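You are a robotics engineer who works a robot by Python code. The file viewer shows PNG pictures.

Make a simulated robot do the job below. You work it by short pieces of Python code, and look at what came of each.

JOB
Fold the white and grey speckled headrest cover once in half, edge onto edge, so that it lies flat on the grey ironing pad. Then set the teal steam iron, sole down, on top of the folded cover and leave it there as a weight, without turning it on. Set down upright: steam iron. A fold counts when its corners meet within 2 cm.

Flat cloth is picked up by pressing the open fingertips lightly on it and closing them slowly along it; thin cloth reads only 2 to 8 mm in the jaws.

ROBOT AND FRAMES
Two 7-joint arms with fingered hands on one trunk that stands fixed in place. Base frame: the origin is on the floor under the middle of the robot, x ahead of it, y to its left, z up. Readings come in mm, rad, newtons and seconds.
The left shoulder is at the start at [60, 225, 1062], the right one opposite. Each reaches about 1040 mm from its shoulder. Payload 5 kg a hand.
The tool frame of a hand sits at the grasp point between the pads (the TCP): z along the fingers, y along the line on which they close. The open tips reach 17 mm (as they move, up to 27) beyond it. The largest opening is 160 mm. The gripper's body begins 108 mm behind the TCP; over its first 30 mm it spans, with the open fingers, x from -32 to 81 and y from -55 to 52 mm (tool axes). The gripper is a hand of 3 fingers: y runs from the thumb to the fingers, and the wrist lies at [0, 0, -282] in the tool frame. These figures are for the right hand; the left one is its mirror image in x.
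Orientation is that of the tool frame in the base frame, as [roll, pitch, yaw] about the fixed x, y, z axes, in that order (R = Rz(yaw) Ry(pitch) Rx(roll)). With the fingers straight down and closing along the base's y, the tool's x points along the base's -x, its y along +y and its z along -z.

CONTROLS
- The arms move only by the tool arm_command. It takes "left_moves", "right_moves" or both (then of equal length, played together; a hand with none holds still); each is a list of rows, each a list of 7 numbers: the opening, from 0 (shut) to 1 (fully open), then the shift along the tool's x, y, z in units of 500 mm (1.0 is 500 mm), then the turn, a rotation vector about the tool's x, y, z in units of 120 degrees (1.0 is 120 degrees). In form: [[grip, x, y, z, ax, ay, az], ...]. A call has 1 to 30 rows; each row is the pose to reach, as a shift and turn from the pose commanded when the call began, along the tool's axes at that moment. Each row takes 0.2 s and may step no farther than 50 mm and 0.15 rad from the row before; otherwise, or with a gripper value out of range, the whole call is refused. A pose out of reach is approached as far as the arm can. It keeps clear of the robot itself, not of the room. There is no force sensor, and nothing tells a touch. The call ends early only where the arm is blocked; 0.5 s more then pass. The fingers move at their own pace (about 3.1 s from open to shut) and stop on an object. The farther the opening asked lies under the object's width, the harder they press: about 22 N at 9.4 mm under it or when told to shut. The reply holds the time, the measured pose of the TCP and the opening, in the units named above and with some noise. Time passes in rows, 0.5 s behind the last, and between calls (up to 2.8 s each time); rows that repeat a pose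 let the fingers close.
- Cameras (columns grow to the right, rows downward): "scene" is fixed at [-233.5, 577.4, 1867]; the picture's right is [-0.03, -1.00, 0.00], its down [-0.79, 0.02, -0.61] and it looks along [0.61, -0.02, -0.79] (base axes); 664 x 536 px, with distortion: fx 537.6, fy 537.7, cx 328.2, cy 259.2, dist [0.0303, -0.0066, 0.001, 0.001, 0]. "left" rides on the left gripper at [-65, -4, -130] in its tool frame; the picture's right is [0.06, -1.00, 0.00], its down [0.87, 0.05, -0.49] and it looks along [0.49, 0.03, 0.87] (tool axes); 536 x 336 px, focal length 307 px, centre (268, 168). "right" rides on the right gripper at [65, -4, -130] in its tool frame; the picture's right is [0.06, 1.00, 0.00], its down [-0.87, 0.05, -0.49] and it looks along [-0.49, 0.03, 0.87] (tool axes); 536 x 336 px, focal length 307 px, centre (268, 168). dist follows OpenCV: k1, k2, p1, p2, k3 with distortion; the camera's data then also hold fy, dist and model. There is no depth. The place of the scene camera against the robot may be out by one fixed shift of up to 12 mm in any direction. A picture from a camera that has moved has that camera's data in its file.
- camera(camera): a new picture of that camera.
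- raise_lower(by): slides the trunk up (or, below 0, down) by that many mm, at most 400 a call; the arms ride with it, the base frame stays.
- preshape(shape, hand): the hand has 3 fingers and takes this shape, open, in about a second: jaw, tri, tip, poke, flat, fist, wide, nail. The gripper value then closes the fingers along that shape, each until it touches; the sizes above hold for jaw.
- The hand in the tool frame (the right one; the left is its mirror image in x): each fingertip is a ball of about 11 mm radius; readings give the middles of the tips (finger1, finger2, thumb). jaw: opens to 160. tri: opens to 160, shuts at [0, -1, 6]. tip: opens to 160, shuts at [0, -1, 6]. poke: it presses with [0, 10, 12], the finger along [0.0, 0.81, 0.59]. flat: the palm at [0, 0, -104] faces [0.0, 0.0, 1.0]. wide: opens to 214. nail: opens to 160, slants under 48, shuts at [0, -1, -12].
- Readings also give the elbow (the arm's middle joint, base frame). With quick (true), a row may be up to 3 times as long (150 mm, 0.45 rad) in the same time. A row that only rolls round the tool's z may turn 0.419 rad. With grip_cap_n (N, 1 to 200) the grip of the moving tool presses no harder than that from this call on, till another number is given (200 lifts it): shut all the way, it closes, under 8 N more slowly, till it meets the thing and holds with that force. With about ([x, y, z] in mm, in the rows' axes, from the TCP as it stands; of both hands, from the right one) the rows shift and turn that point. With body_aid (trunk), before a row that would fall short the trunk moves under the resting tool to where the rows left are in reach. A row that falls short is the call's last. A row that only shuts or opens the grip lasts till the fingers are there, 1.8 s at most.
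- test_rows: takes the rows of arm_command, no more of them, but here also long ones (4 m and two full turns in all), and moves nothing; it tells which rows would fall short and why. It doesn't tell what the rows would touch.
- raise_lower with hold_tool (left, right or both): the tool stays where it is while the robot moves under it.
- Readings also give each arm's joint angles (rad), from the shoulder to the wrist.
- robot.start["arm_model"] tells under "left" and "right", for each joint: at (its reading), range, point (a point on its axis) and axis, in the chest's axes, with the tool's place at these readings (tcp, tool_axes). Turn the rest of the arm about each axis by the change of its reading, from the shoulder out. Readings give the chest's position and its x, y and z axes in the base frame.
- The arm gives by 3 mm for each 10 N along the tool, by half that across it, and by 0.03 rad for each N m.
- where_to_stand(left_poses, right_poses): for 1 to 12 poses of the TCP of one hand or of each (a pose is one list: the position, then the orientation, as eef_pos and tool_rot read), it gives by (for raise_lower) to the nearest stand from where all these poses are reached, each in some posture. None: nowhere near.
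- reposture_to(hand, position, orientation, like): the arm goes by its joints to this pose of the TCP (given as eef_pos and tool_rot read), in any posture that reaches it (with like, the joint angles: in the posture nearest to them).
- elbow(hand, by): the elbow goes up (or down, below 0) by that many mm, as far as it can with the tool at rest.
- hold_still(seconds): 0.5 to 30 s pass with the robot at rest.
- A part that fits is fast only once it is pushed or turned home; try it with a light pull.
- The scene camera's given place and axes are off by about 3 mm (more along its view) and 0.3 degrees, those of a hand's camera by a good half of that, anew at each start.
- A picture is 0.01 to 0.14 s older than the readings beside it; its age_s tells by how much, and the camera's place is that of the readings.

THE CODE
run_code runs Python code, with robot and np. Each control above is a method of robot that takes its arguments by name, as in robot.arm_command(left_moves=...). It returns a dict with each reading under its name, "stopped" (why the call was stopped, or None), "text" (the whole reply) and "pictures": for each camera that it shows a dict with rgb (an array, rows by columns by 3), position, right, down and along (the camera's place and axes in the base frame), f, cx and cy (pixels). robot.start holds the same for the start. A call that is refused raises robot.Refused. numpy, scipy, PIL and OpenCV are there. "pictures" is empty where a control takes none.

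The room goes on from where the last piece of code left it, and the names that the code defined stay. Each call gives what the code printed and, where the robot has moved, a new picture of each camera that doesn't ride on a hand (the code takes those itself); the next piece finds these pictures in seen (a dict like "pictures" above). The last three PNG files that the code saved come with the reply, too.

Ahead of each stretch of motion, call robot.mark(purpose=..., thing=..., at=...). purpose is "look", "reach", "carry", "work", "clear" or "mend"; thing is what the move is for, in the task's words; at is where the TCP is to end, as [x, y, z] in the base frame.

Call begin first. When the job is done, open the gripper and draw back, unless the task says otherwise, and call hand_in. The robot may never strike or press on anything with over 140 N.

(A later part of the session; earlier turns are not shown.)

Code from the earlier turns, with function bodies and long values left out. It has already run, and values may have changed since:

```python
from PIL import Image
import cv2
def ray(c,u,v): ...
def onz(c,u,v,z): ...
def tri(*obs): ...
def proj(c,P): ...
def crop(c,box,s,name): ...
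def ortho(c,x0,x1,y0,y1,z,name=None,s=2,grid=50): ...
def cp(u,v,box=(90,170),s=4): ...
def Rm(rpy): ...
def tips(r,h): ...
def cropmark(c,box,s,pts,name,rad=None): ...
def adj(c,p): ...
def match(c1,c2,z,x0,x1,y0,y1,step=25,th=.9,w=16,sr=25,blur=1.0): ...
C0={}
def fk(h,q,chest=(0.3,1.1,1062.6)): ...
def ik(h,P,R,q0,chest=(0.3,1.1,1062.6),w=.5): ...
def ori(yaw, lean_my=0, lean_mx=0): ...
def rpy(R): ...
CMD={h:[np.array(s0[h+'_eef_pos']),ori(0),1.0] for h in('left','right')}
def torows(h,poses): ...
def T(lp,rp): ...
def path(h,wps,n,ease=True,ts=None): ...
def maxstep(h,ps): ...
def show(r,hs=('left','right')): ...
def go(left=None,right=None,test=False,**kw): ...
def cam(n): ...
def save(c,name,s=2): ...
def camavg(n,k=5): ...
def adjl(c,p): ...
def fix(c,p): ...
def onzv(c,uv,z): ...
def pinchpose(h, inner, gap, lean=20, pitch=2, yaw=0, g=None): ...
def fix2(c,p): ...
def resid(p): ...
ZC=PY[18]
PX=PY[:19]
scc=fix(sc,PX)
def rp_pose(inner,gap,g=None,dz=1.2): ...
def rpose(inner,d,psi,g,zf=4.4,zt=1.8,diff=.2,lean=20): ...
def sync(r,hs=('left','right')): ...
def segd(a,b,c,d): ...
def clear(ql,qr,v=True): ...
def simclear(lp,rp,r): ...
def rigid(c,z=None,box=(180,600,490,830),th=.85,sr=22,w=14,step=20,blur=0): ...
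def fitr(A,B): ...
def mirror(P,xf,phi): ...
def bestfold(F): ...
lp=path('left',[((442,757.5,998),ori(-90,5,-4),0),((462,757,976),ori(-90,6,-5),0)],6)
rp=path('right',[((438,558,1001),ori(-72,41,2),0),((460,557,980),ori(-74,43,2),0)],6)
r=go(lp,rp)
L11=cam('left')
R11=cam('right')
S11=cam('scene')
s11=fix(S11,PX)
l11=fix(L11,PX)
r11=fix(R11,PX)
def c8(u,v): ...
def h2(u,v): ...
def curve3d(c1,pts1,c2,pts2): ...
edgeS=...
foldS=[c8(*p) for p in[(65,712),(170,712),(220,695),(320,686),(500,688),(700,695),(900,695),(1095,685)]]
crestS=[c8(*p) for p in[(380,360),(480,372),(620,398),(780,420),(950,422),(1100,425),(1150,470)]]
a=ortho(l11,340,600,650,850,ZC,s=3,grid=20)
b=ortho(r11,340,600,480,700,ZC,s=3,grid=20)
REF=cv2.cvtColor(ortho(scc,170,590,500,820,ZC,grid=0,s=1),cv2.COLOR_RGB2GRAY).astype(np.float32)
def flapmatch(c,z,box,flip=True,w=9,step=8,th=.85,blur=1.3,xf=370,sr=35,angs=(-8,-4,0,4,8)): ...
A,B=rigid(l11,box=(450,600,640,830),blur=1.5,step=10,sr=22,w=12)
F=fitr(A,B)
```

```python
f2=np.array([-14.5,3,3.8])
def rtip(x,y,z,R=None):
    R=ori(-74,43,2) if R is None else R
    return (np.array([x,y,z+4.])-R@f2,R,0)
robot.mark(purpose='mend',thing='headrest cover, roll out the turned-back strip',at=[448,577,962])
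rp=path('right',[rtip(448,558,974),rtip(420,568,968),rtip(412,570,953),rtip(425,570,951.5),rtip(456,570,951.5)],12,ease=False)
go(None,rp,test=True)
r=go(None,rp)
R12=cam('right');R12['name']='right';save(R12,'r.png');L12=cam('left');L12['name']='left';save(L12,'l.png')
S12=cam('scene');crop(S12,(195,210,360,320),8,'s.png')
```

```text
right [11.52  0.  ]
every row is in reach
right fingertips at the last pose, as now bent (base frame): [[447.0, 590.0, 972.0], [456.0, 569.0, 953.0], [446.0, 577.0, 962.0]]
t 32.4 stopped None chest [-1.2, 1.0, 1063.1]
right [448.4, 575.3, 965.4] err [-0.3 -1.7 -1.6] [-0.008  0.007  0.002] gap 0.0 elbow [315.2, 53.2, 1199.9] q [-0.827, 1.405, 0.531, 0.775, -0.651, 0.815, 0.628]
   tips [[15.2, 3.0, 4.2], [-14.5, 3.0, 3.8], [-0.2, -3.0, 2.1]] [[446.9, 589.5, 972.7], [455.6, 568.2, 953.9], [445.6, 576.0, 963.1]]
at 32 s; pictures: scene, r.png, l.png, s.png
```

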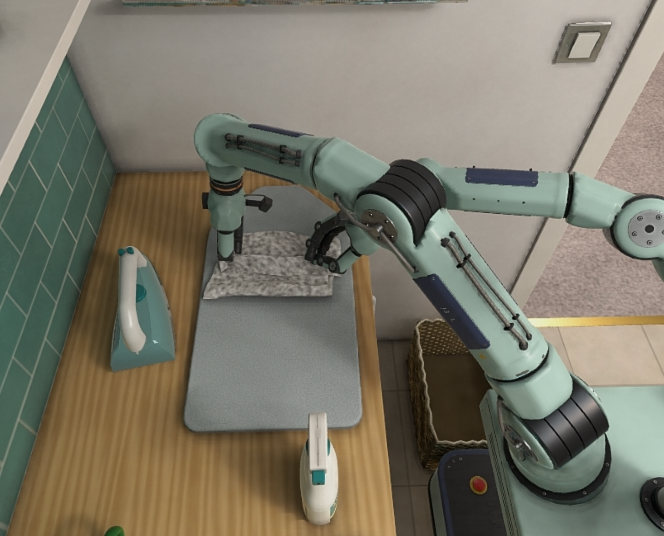

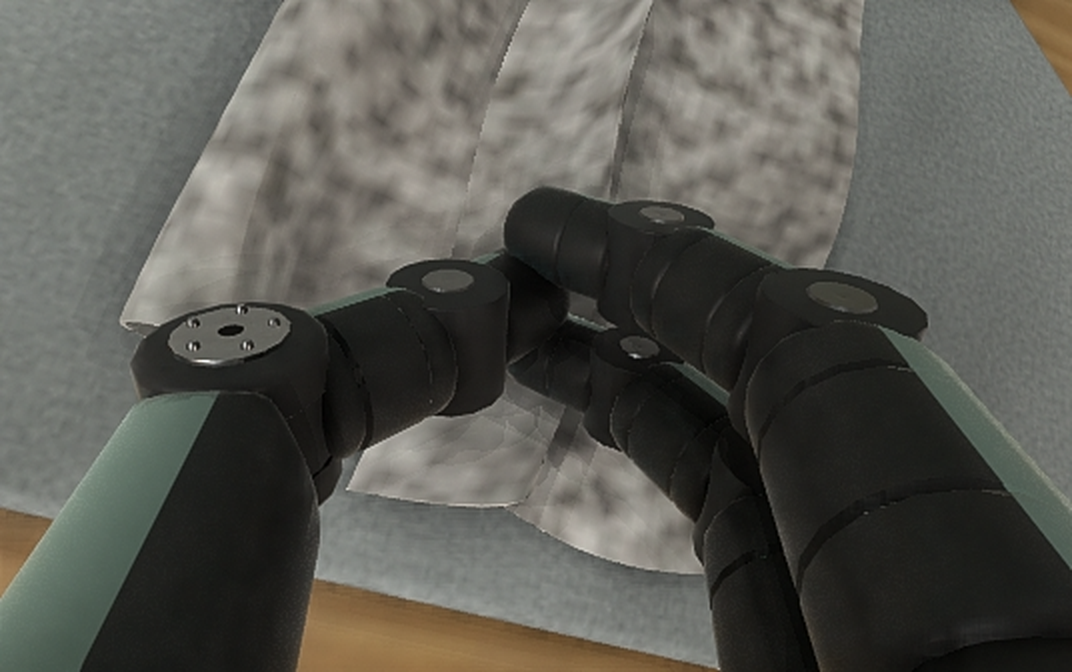

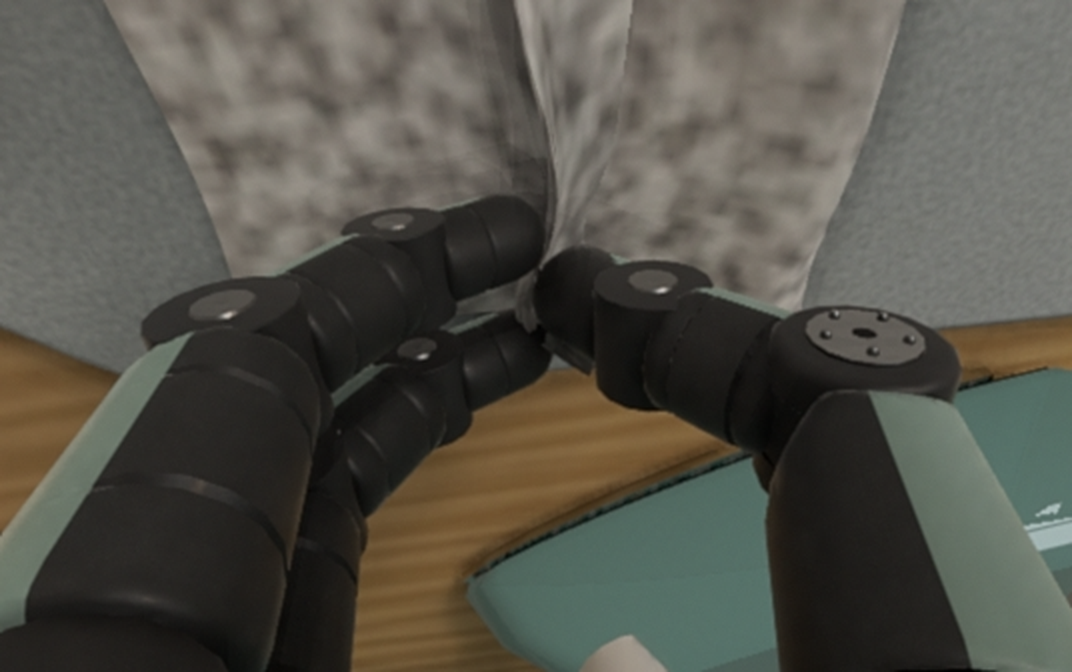

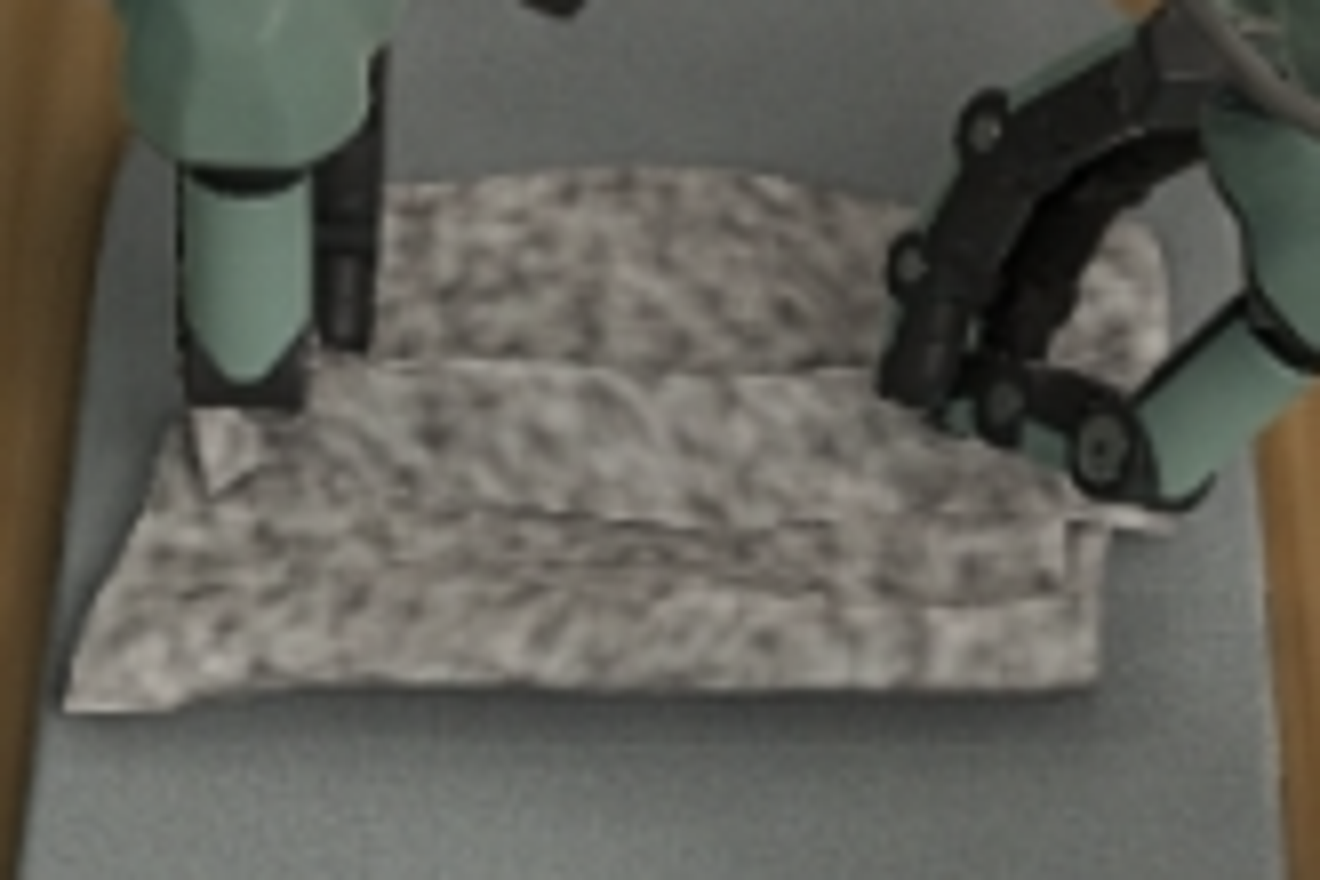

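```python
robot.mark(purpose='mend',thing='headrest cover, roll out the turned-back strip',at=[512,574,962])
rp=path('right',[rtip(470,569,949.5),rtip(520,567,949.5,ori(-74,45,4))],9,ease=False)
go(None,rp,test=True)
r=go(None,rp)
R13=cam('right');R13['name']='right';save(R13,'r.png');L13=cam('left');L13['name']='left';save(L13,'l.png')
S13=cam('scene');crop(S13,(195,210,360,320),8,'s.png')
```

```text
right [7.139 0.007]
every row is in reach
right fingertips at the last pose, as now bent (base frame): [[510.0, 586.0, 970.0], [520.0, 566.0, 950.0], [509.0, 573.0, 960.0]]
t 34.5 stopped None chest [-1.1, 0.9, 1063.1]
right [513.4, 571.1, 961.3] err [ 1.1 -2.5 -3.6] [-0.007  0.003  0.001] gap 0.0 elbow [325.4, 62.1, 1160.4] q [-0.805, 1.511, 0.56, 0.529, -0.642, 0.922, 0.419]
   tips [[15.2, 3.0, 4.2], [-14.5, 3.0, 3.8], [-0.2, -3.0, 2.1]] [[511.6, 585.0, 969.0], [521.1, 564.4, 949.9], [510.7, 571.8, 958.9]]
at 35 s; pictures: scene, r.png, l.png, s.png
```

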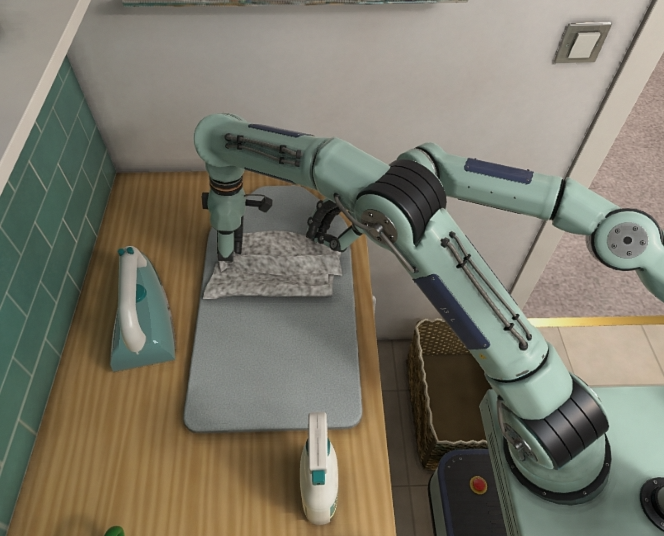

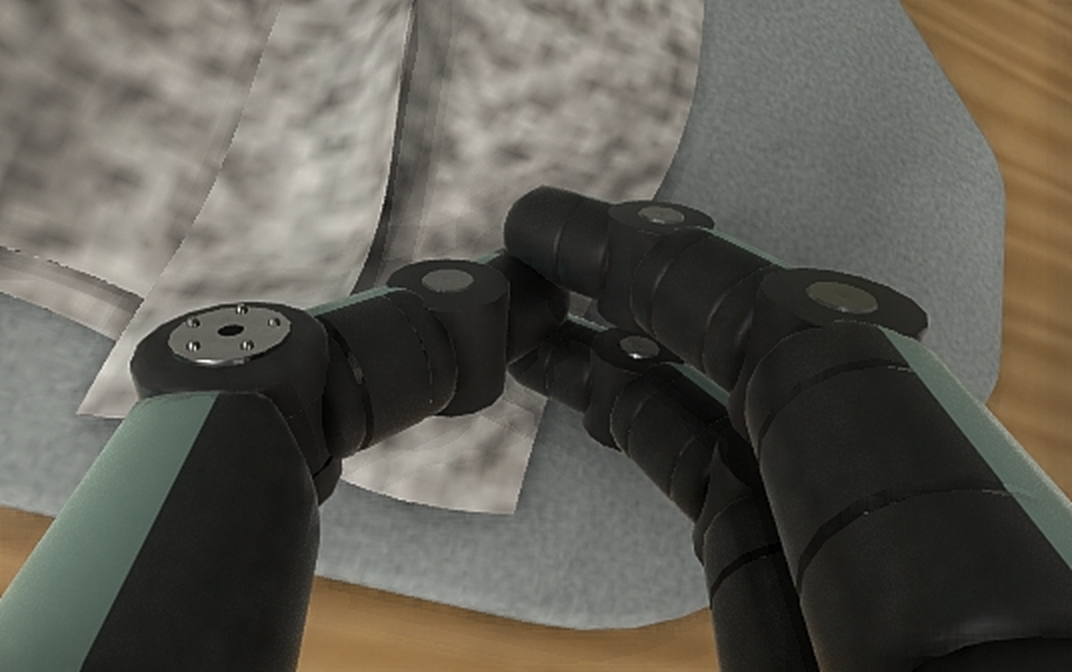

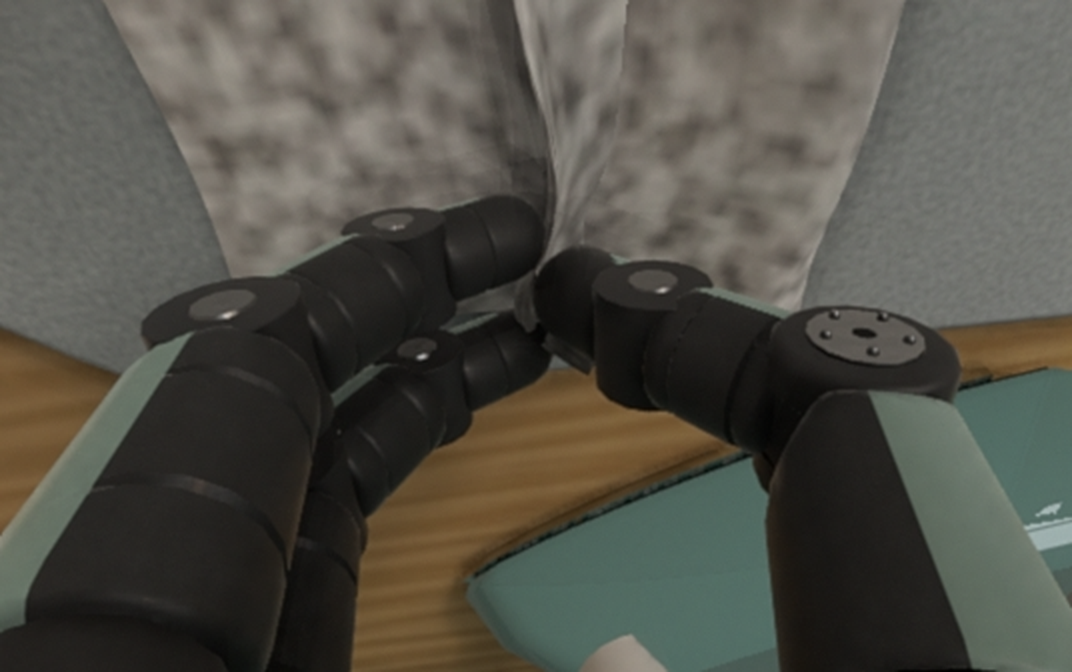

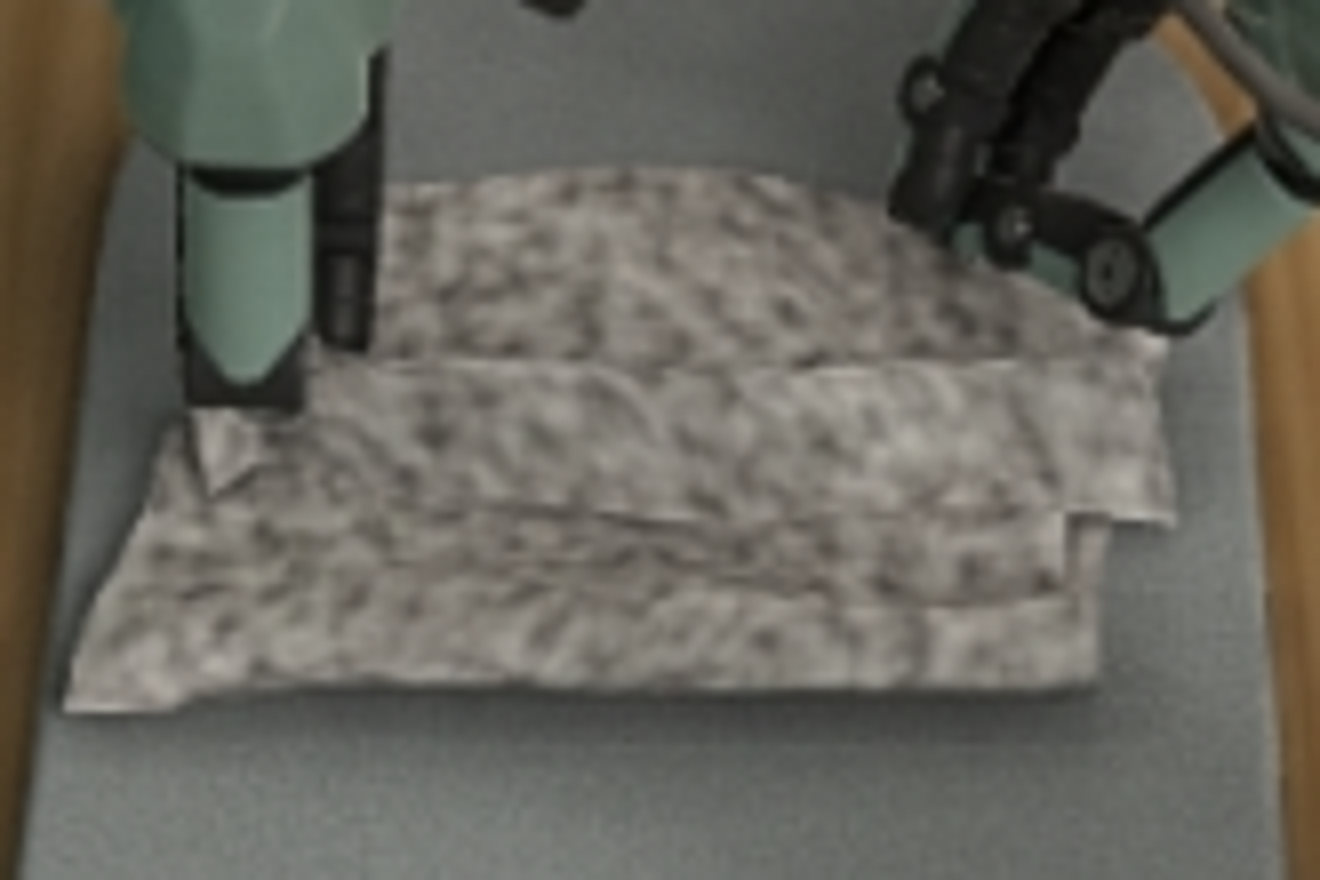

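```python
s13=fix(S13,PX);l13=fix(L13,PX);r13=fix(R13,PX)
print('NR',tri((s13,*c8(1175,523)),(r13,*h2(78,413))),tri((fix(R12,PX),*h2(347,490)),(r13,*h2(78,413))))
print('NL',tri((s13,*c8(213,494)),(l13,*h2(590,372))))
edgeS=[c8(*p) for p in[(215,492),(265,468),(320,468),(380,490),(480,505),(580,512),(700,522),(800,520),(900,517),(1000,514),(1065,513),(1120,516),(1175,523)]]
print('edge R\n',curve3d(r13,[h2(*p) for p in[(278,15),(250,90),(225,155),(185,240),(143,298),(115,342)]],s13,edgeS))
print('edge L\n',curve3d(l13,[h2(*p) for p in[(626,2),(622,75),(612,150),(590,215)]],s13,edgeS))
crestS=[c8(*p) for p in[(380,360),(500,358),(620,368),(780,370),(900,360),(1020,357),(1160,350)]]
print('crest R\n',curve3d(r13,[h2(*p) for p in[(412,2),(400,110),(385,210),(355,290)]],s13,crestS))
print('FR',onz(r13,*h2(514,514),ZC))
a=ortho(l13,340,600,650,850,936,s=3,grid=20);b=ortho(r13,340,600,480,700,936,s=3,grid=20)
Image.fromarray(np.hstack([a,b])).save('a.png')
crop(R13,(0,60,280,280),4,'r.png')
crop(L13,(200,0,400,220),5,'l.png')
```

```text
NR (array([424.6, 521.8, 932.4]), [0.6, 0.6]) (array([419.7, 521.2, 918.9]), [0.2, 0.2])
NL (array([439.7, 785.7, 950.8]), [13.8, 13.8])
edge R
 [[428.  637.  932.    0.2]
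 [429.  612.  932.    0.2]
 [430.  593.  931.    0.2]
 [430.  567.  932.    0.1]
 [427.  550.  934.    0. ]
 [426.  538.  934.    0.1]]
edge L
 [[433.  701.  935.    0.2]
 [434.  717.  938.    0.1]
 [437.  735.  940.    0.1]
 [443.  753.  940.    0.1]]
crest R
 [[463.  641.  954.    0.1]
 [468.  614.  948.    0.1]
 [473.  588.  944.    0. ]
 [473.  565.  944.    0.1]]
FR [529.36740329 523.69890358 930.21979032]
at 35 s; pictures: a.png, r.png, l.png
```

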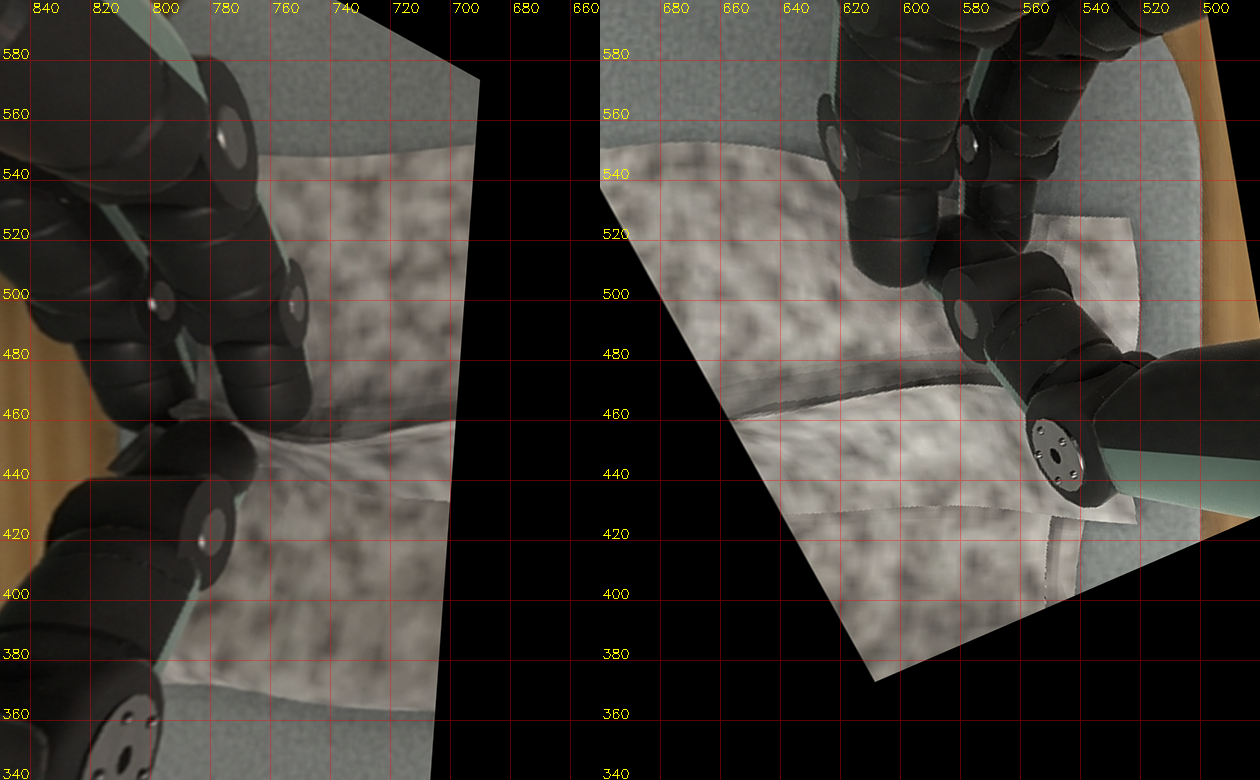

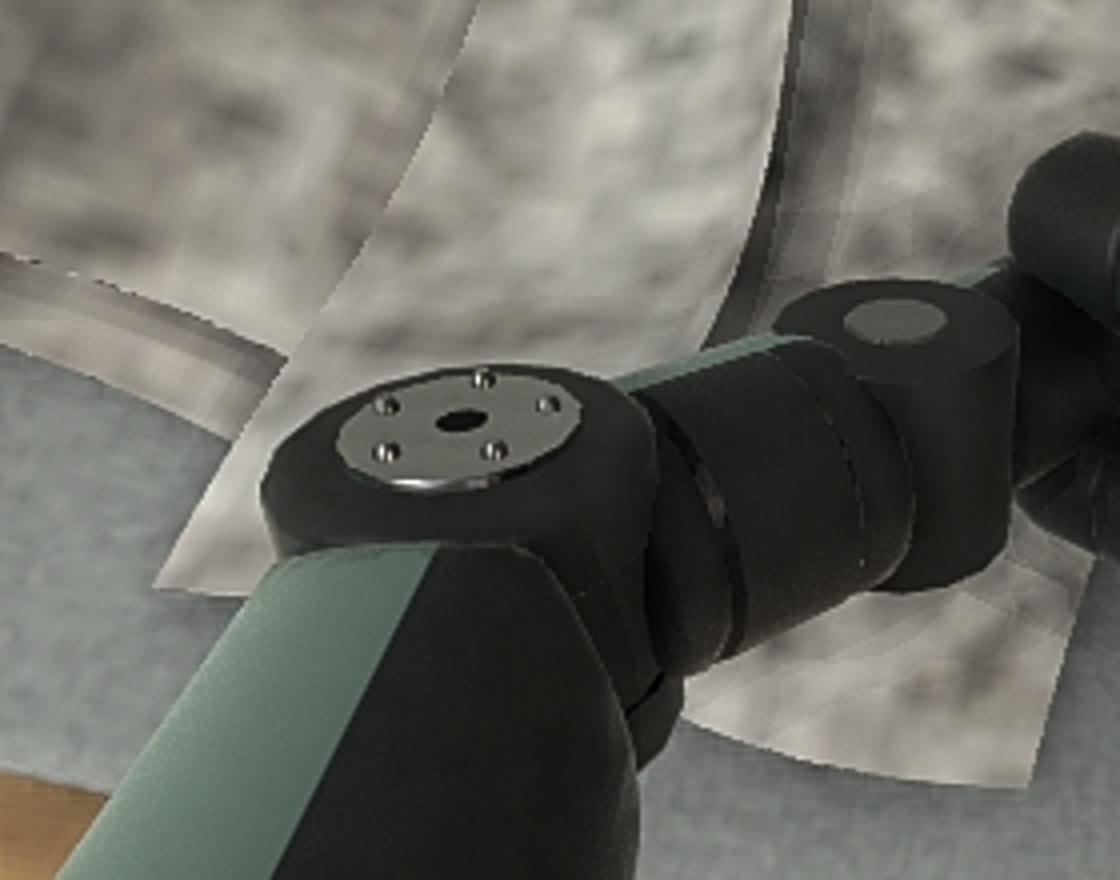

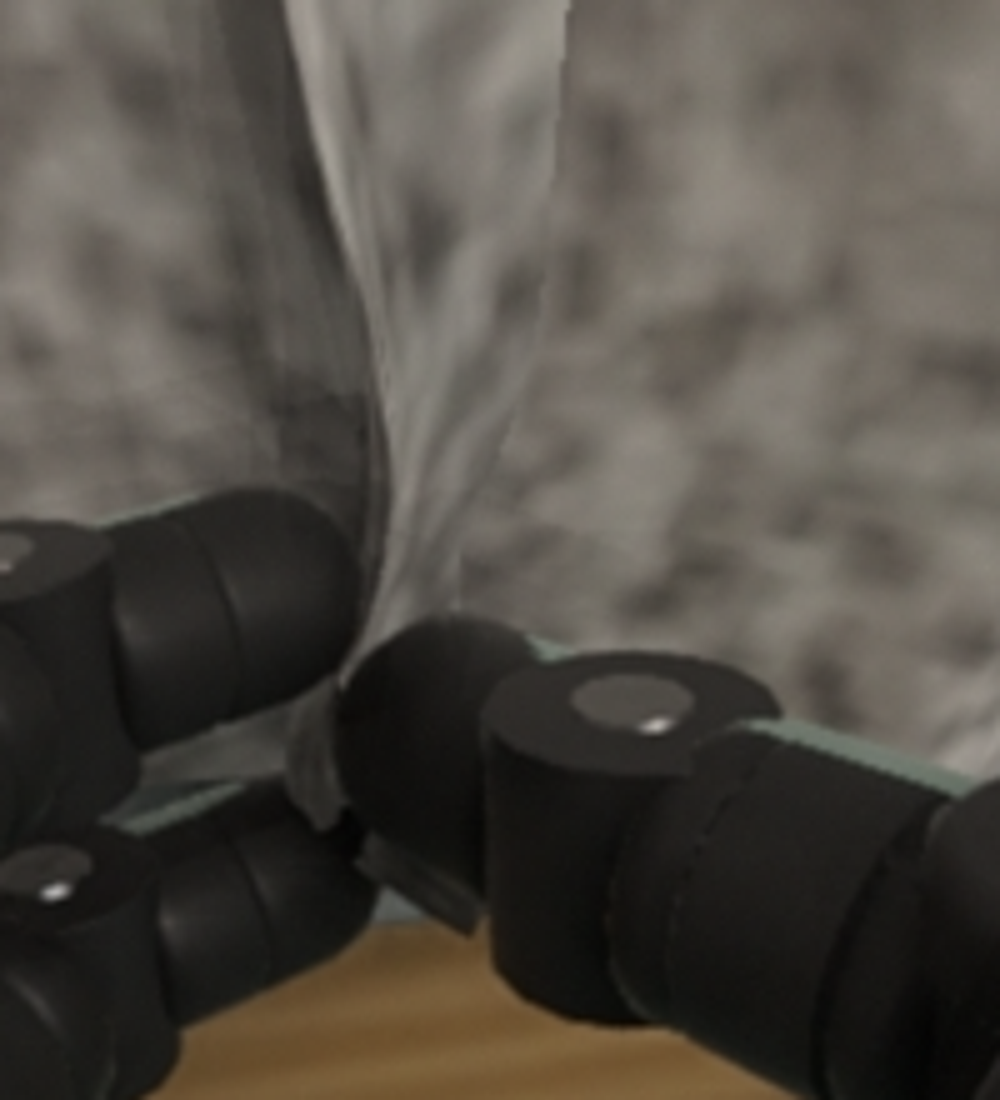

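```python
def thumb_loc(g): return np.array([0,-np.interp(g,[0,4,20,44,160],[10,10,17,33,92]),np.interp(g,[0,20,44],[1.9,2.5,4.5])])
def lthumb(x,y,z,g,pitch,lean=0,yaw=-90):
    R=ori(yaw,lean,pitch);return (np.array([x,y,z],float)-R@thumb_loc(g),R,g/160)
lp=path('left',[lthumb(457,757,960,0,1,3),lthumb(460,757,947,0,5,0)],5,ease=False)
for g,p in zip([8,18,28,38,48,56,62],[7,9,11,12.5,14,15,15]): lp.append(lthumb(460,757,946 if g<10 else 945,g,p))
rp=path('right',[rtip(510,566,970,ori(-74,44,3)),rtip(450,570,970),rtip(437,571,958),rtip(437,571,943)],12,ts=[.2,.6,.78,1],ease=False)
simclear(lp,rp,r);go(lp,rp,test=True)
robot.mark(purpose='mend',thing='headrest cover, roll out the turned-back strip',at=[float(x) for x in lp[-1][0]])
r=go(lp,rp)
def looks():
    global Rn,Ln,Sn,rn,ln,sn
    Rn=cam('right');Rn['name']='right';save(Rn,'r.png');Ln=cam('left');Ln['name']='left';save(Ln,'l.png')
    Sn=cam('scene');crop(Sn,(195,210,360,320),8,'s.png');rn,ln,sn=fix(Rn,PX),fix(Ln,PX),fix(Sn,PX);VIEWS.append((Sn,Ln,Rn))
VIEWS=[];looks()
```

```text
274 0 0 | 273 0 0 | 273 0 0 | 270 0 0 | 265 0 0 | 259 0 0 | 255 0 0 | 254 0 0 | 253 0 0 | 256 0 0 | 258 0 0 | 259 0 0 | 
left [6.742 0.041]
right [14.951  0.01 ]
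every row is in reach
left fingertips at the last pose, as now bent (base frame): [[507.0, 742.0, 958.0], [507.0, 772.0, 959.0], [489.0, 757.0, 956.0]]
right fingertips at the last pose, as now bent (base frame): [[428.0, 591.0, 963.0], [437.0, 570.0, 944.0], [427.0, 578.0, 954.0]]
t 37.4 stopped None chest [1.0, 0.2, 1058.7]
left [499.2, 756.6, 961.2] err [-0.4 -0.4  0.9] [0.003 0.002 0.   ] gap 49.2 elbow [216.2, 483.4, 1325.3] q [0.712, 0.482, -0.269, 1.194, -0.194, 1.232, -1.356]
   tips [[-15.2, 35.5, 7.2], [15.1, 34.4, 6.8], [0.0, -36.2, 5.1]] [[535.4, 741.4, 963.3], [534.2, 771.7, 963.5], [465.5, 756.6, 947.0]]
right [430.6, 575.5, 955.8] err [ 0.9 -2.5 -2.7] [ 0.002 -0.001  0.002] gap 0.0 elbow [315.0, 49.3, 1212.3] q [-0.831, 1.365, 0.513, 0.885, -0.651, 0.723, 0.714]
   tips [[15.2, 3.0, 4.2], [-14.5, 3.0, 3.8], [-0.2, -3.0, 2.1]] [[429.0, 589.6, 963.2], [437.9, 568.5, 944.3], [427.9, 576.2, 953.5]]
at 38 s; pictures: scene, r.png, l.png, s.png
```

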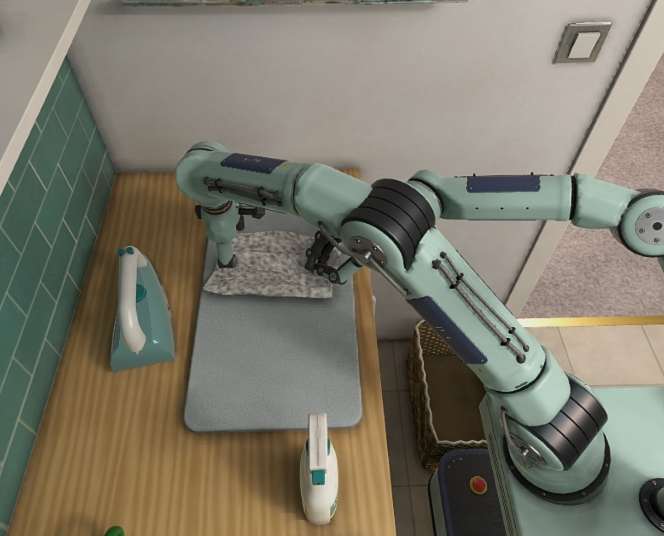

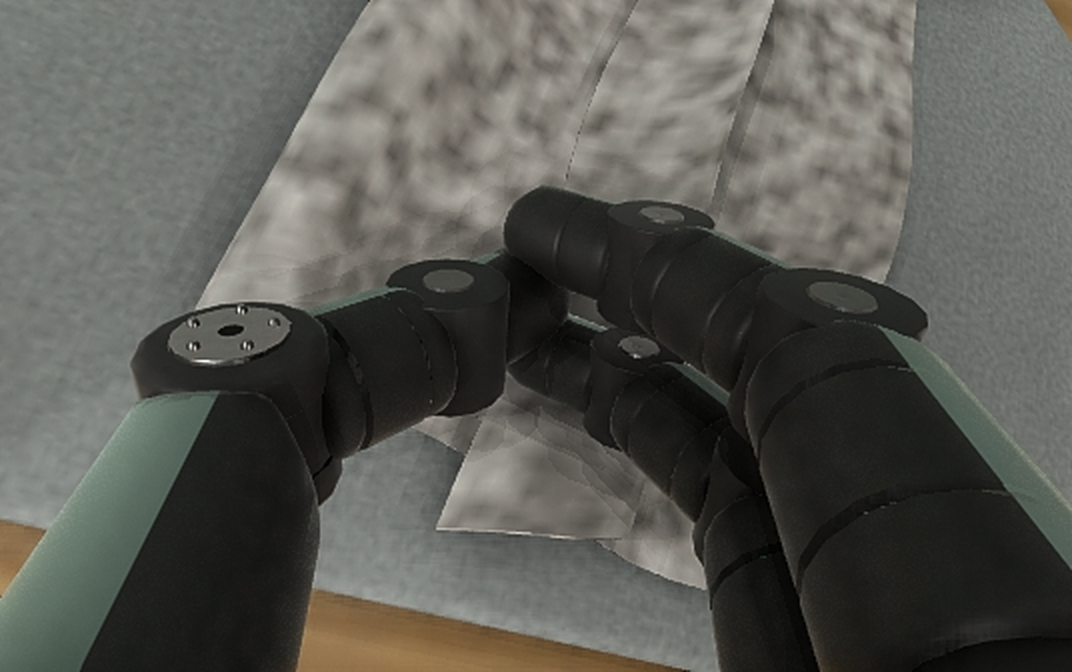

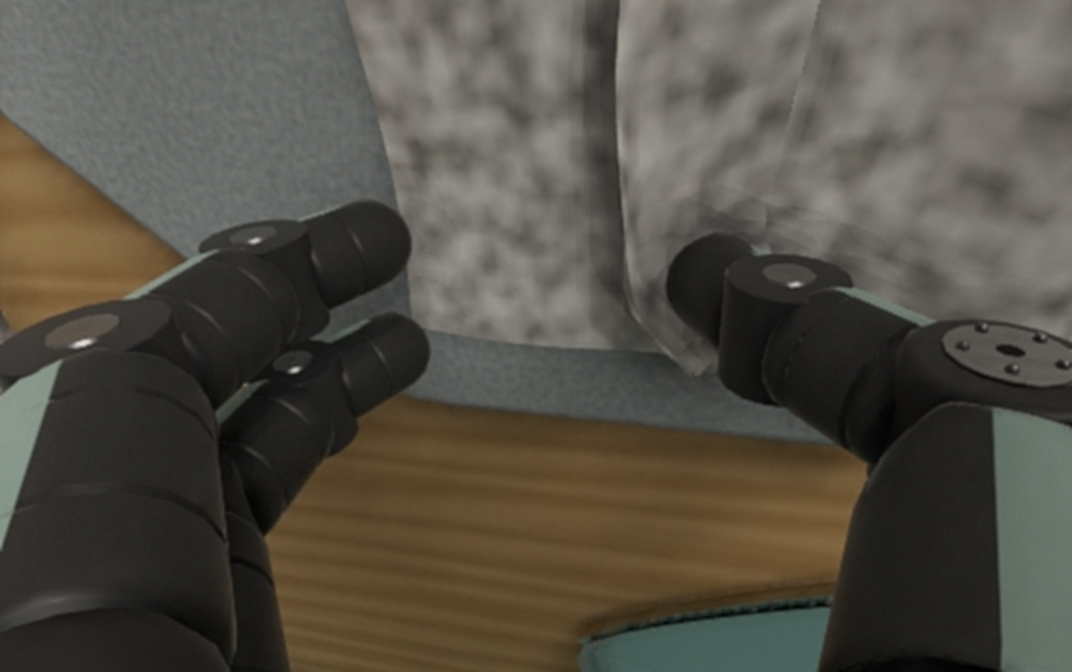

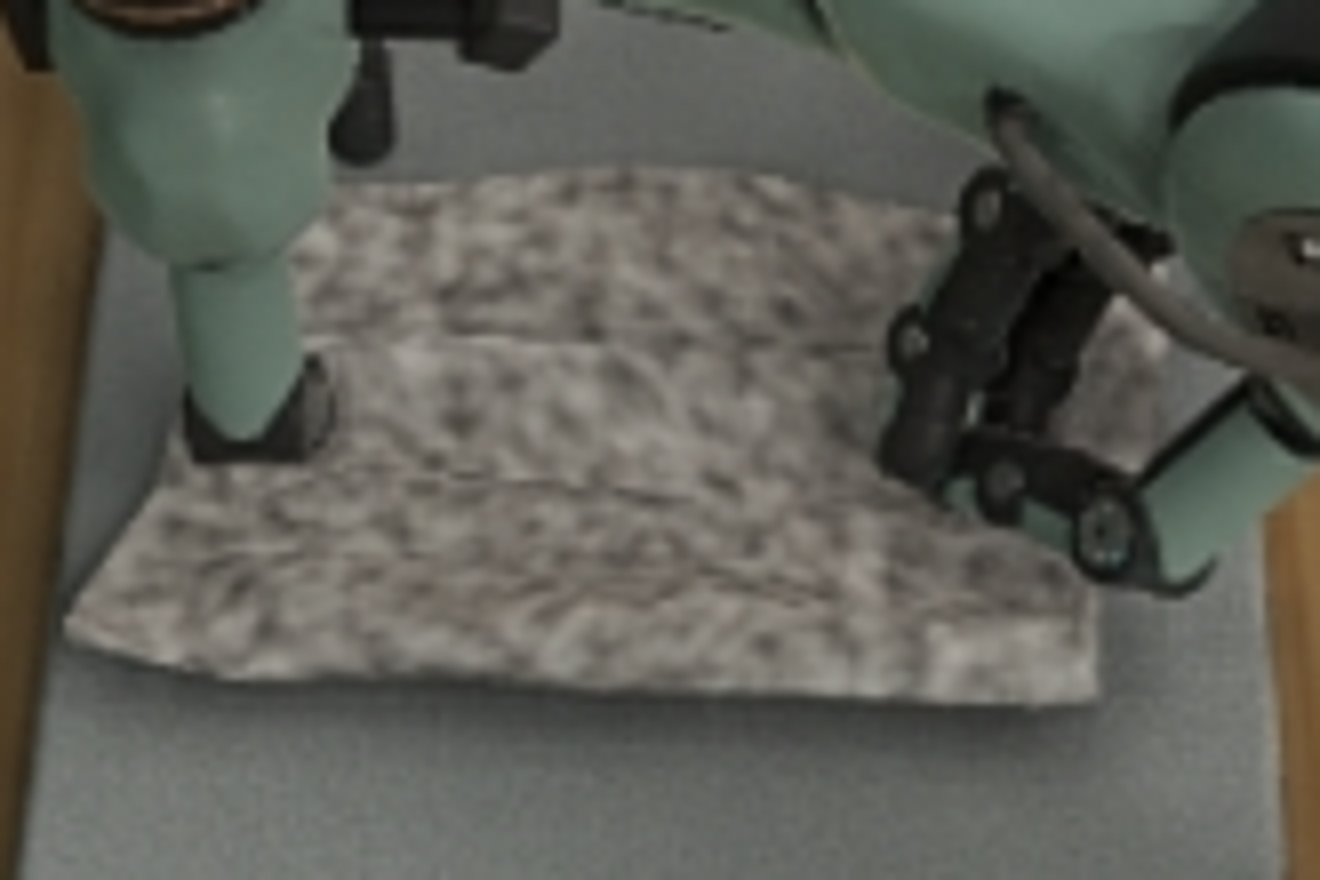

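```python
def state():
    a=ortho(ln,340,600,650,850,934,s=3,grid=20);b=ortho(rn,340,600,480,700,934,s=3,grid=20)
    Image.fromarray(np.hstack([a,b])).save('a.png')
    for c,box in((ln,(410,440,705,750)),(rn,(395,425,590,660))):
        o=flapmatch(c,935,box,th=.9,step=10)
        if len(o): print('flap',len(o),np.c_[o[:,:2],o[:,0]+o[:,2],o[:,1]-o[:,3]].astype(int).tolist())
    for c,box in((ln,(470,600,640,830)),(rn,(470,600,500,700))):
        try:
            A,B=rigid(c,box=box,blur=1.5,step=8,sr=22,w=10);F=fitr(A,B);print({k:F(v).round() for k,v in C0.items() if k[0]=='F'})
        except Exception as e: print('no base')
state()
P,R,g=CMD['left']
lp=path('left',[(P+[22,0,-.3],R,g)],5);rp=path('right',[rtip(464,571,942.3)],5)
r=go(lp,rp);looks();state()
```

```text
flap 9 [[410, 715, 748, 5], [410, 735, 752, 6], [420, 715, 748, 3], [420, 725, 750, 3], [420, 735, 752, 3], [420, 745, 754, 4], [430, 715, 747, 1], [430, 725, 749, 1], [430, 735, 751, 2]]
flap 3 [[405, 610, 726, 7], [425, 630, 727, 5], [425, 640, 729, 4]]
rigid [-18.549   6.044  -0.022] 55 0.24
{'FL': array([550., 787.]), 'FR': array([527., 523.])}
rigid [-18.236   4.209  -0.004] 32 0.13
{'FL': array([548., 787.]), 'FR': array([530., 523.])}
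t 39.2 stopped None chest [0.5, -0.3, 1058.6]
left [517.1, 758.0, 961.7] err [-4.5  1.   1.7] [0.003 0.013 0.001] gap 61.5 elbow [234.5, 485.8, 1314.0] q [0.689, 0.525, -0.272, 1.122, -0.22, 1.272, -1.333]
   tips [[-15.4, 41.0, 7.0], [15.5, 41.1, 5.4], [-0.8, -43.0, 5.4]] [[558.6, 742.6, 965.0], [558.2, 773.5, 966.6], [476.8, 757.2, 945.9]]
right [456.0, 577.1, 957.0] err [-0.7 -0.9 -0.8] [-0.001  0.    -0.003] gap 0.0 elbow [318.0, 56.0, 1191.9] q [-0.824, 1.421, 0.531, 0.752, -0.649, 0.813, 0.611]
   tips [[15.2, 3.0, 4.2], [-14.8, 1.3, 4.1], [-0.2, -3.0, 2.1]] [[454.5, 591.3, 964.4], [461.7, 569.7, 944.7], [453.3, 577.8, 954.7]]
flap 10 [[420, 735, 760, 4], [420, 745, 761, 4], [430, 715, 758, 3], [430, 725, 759, 3], [430, 735, 761, 2], [430, 745, 762, 3], [440, 715, 758, 1], [440, 725, 759, 1], [440, 735, 761, 1], [440, 745, 762, 1]]
flap 13 [[395, 590, 739, 11], [395, 620, 742, 11], [405, 600, 739, 8], [405, 610, 741, 8], [405, 620, 742, 9], [405, 630, 743, 9], [405, 640, 745, 10], [415, 600, 739, 7], [415, 610, 739, 6], [425, 600, 738, 6], [425, 610, 739, 6], [425, 630, 742, 5], [425, 640, 743, 5]]
rigid [-18.269   5.755  -0.029] 53 0.24
{'FL': array([551., 786.]), 'FR': array([527., 522.])}
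rigid [-19.263   4.833  -0.005] 20 0.22
{'FL': array([547., 787.]), 'FR': array([529., 523.])}
at 39 s; pictures: scene, l.png, s.png, a.png
```

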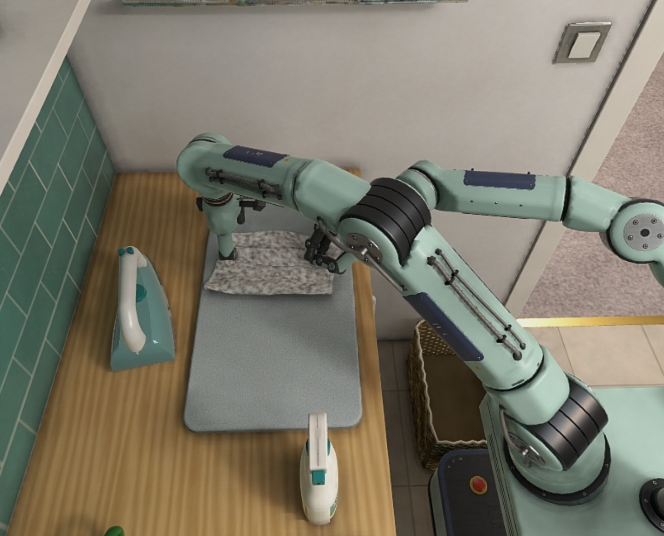

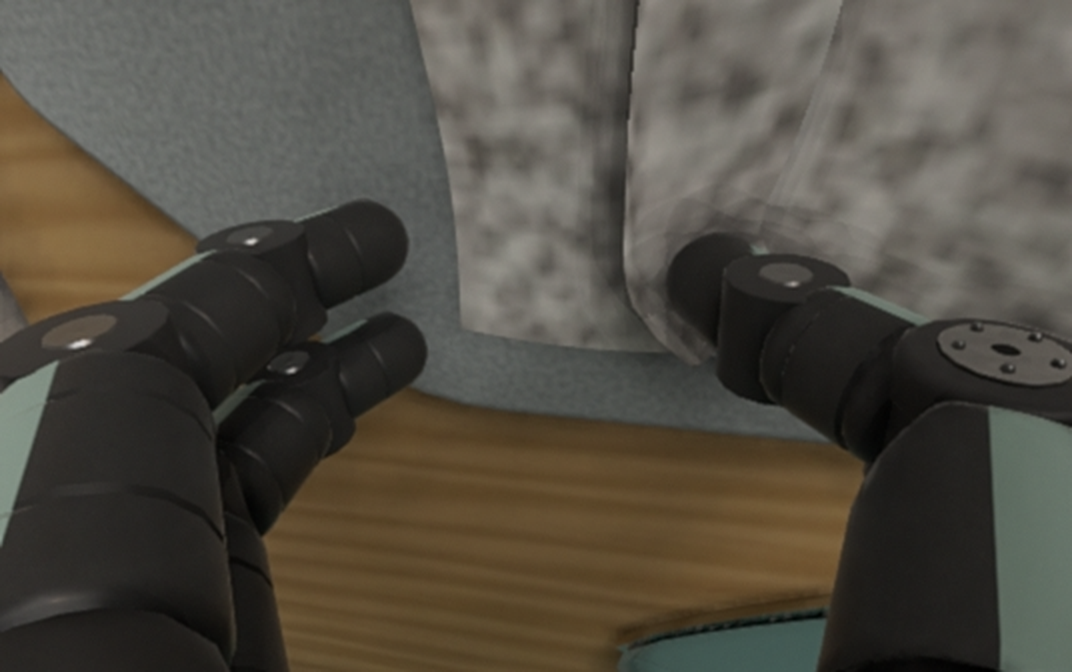

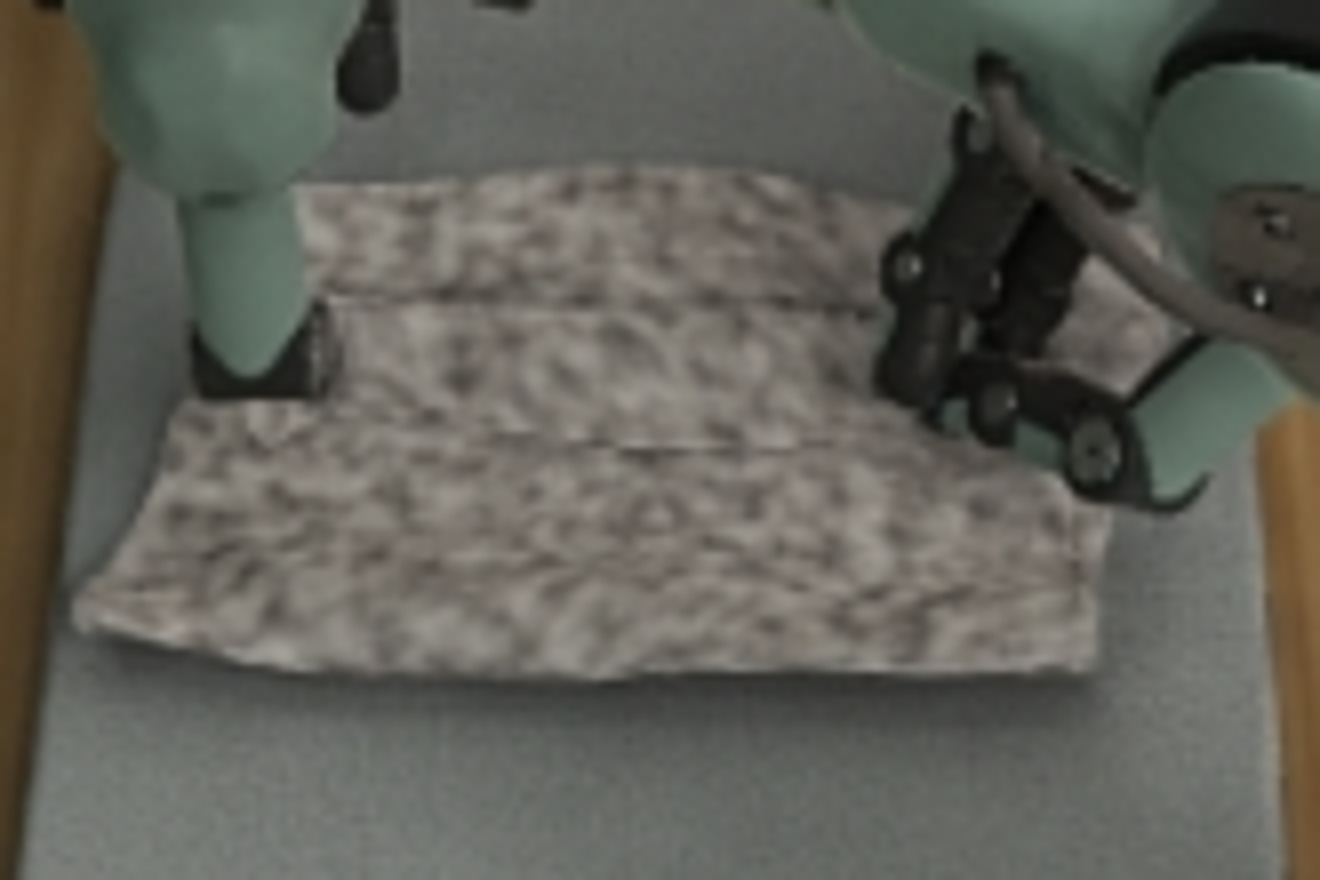

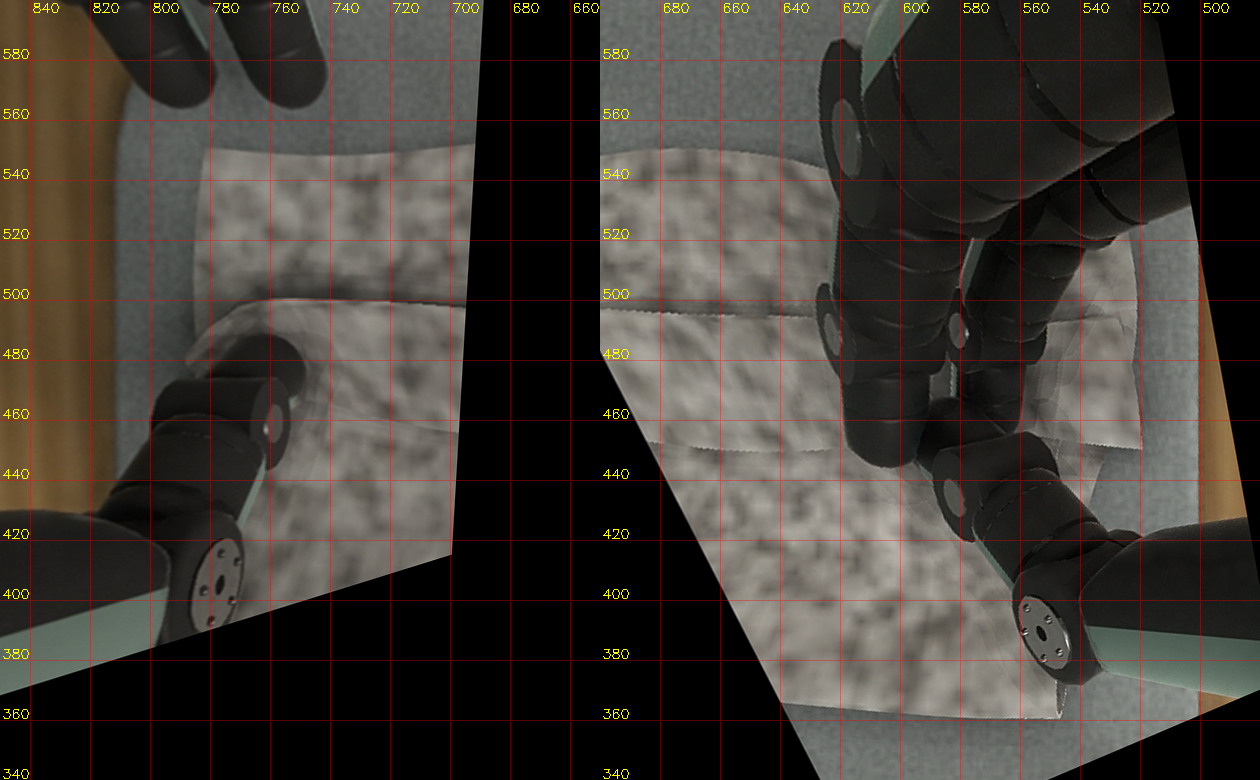

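```python
def dnom(g): return float(np.interp(g,[0,5,15,26,35,44,160],[17,18,28,39,53,66,182]))
def rp2(inner,g,lean=35,diff=0.,sag=2.5,pmax=33):
    d=dnom(g);zt=np.interp(g,[0,20,44],[1.8,2.2,4.6]);zf=np.interp(g,[0,20,44],[4.6,4.8,6.2])
    return rpose(np.array(inner,float)+[0,0,sag],d,min(np.degrees(np.arctan2(15,d)),pmax),g,zf=zf,zt=zt,diff=diff,lean=lean)
def lp2(inner,g,pitch=1.,lean=0):
    R=ori(-90,lean,pitch);return (np.array(inner,float)-R@np.array([0,dnom(g)/2-.5,np.interp(g,[0,20,44],[4.4,4.8,6.3])]),R,g/160)
P,R,g=CMD['left'];lp=path('left',[(P+[-8,0,42],R,g),lp2((424,748,982),50)],9,ts=[.4,1])
P,R,g=CMD['right'];rp=path('right',[(P+[-6,-6,42],R,.1),rp2((412,583,982),50)],9,ts=[.4,1])
simclear(lp,rp,r);go(lp,rp,test=True)
robot.mark(purpose='mend',thing='headrest cover, reach for the fold',at=[float(x) for x in lp[-1][0]])
r=go(lp,rp);looks()
a=ortho(ln,300,600,650,850,938,s=3,grid=20);b=ortho(rn,300,600,480,700,938,s=3,grid=20)
Image.fromarray(np.hstack([a,b])).save('a.png')
```

```text
266 0 0 | 263 0 0 | 261 0 0 | 257 0 0 | 242 0 0 | 230 0 0 | 220 0 0 | 212 0 0 | 205 0 0 | 
left [30.22   0.055]
right [18.572  0.037]
every row is in reach
left fingertips at the last pose, as now bent (base frame): [[429.0, 733.0, 982.0], [429.0, 763.0, 983.0], [346.0, 748.0, 982.0]]
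right fingertips at the last pose, as now bent (base frame): [[374.0, 599.0, 996.0], [379.0, 575.0, 979.0], [371.0, 585.0, 989.0]]
t 41.7 stopped None chest [1.3, -0.1, 1058.6]
left [387.5, 747.0, 987.0] err [-0.9 -1.  -0.7] [ 0.005 -0.003  0.   ] gap 50.8 elbow [189.2, 458.1, 1361.0] q [0.658, 0.358, -0.37, 1.312, -0.452, 1.4, -1.375]
   tips [[-14.5, 35.7, 6.4], [14.7, 36.2, 5.5], [-0.2, -37.1, 5.0]] [[423.3, 732.5, 981.3], [423.8, 761.7, 982.3], [350.5, 746.8, 981.2]]
right [374.5, 582.8, 991.4] err [ 0.5 -2.7 -1.8] [-0.006  0.002 -0.   ] gap 38.8 elbow [262.9, 86.8, 1223.2] q [-1.002, 1.363, 0.421, 0.702, -0.663, 1.038, 0.766]
   tips [[15.5, 30.3, 6.1], [-14.8, 30.3, 6.2], [0.5, -31.4, 5.5]] [[400.9, 603.8, 998.9], [407.3, 579.5, 982.1], [343.8, 581.1, 983.0]]
at 42 s; pictures: scene, l.png, s.png, a.png
```

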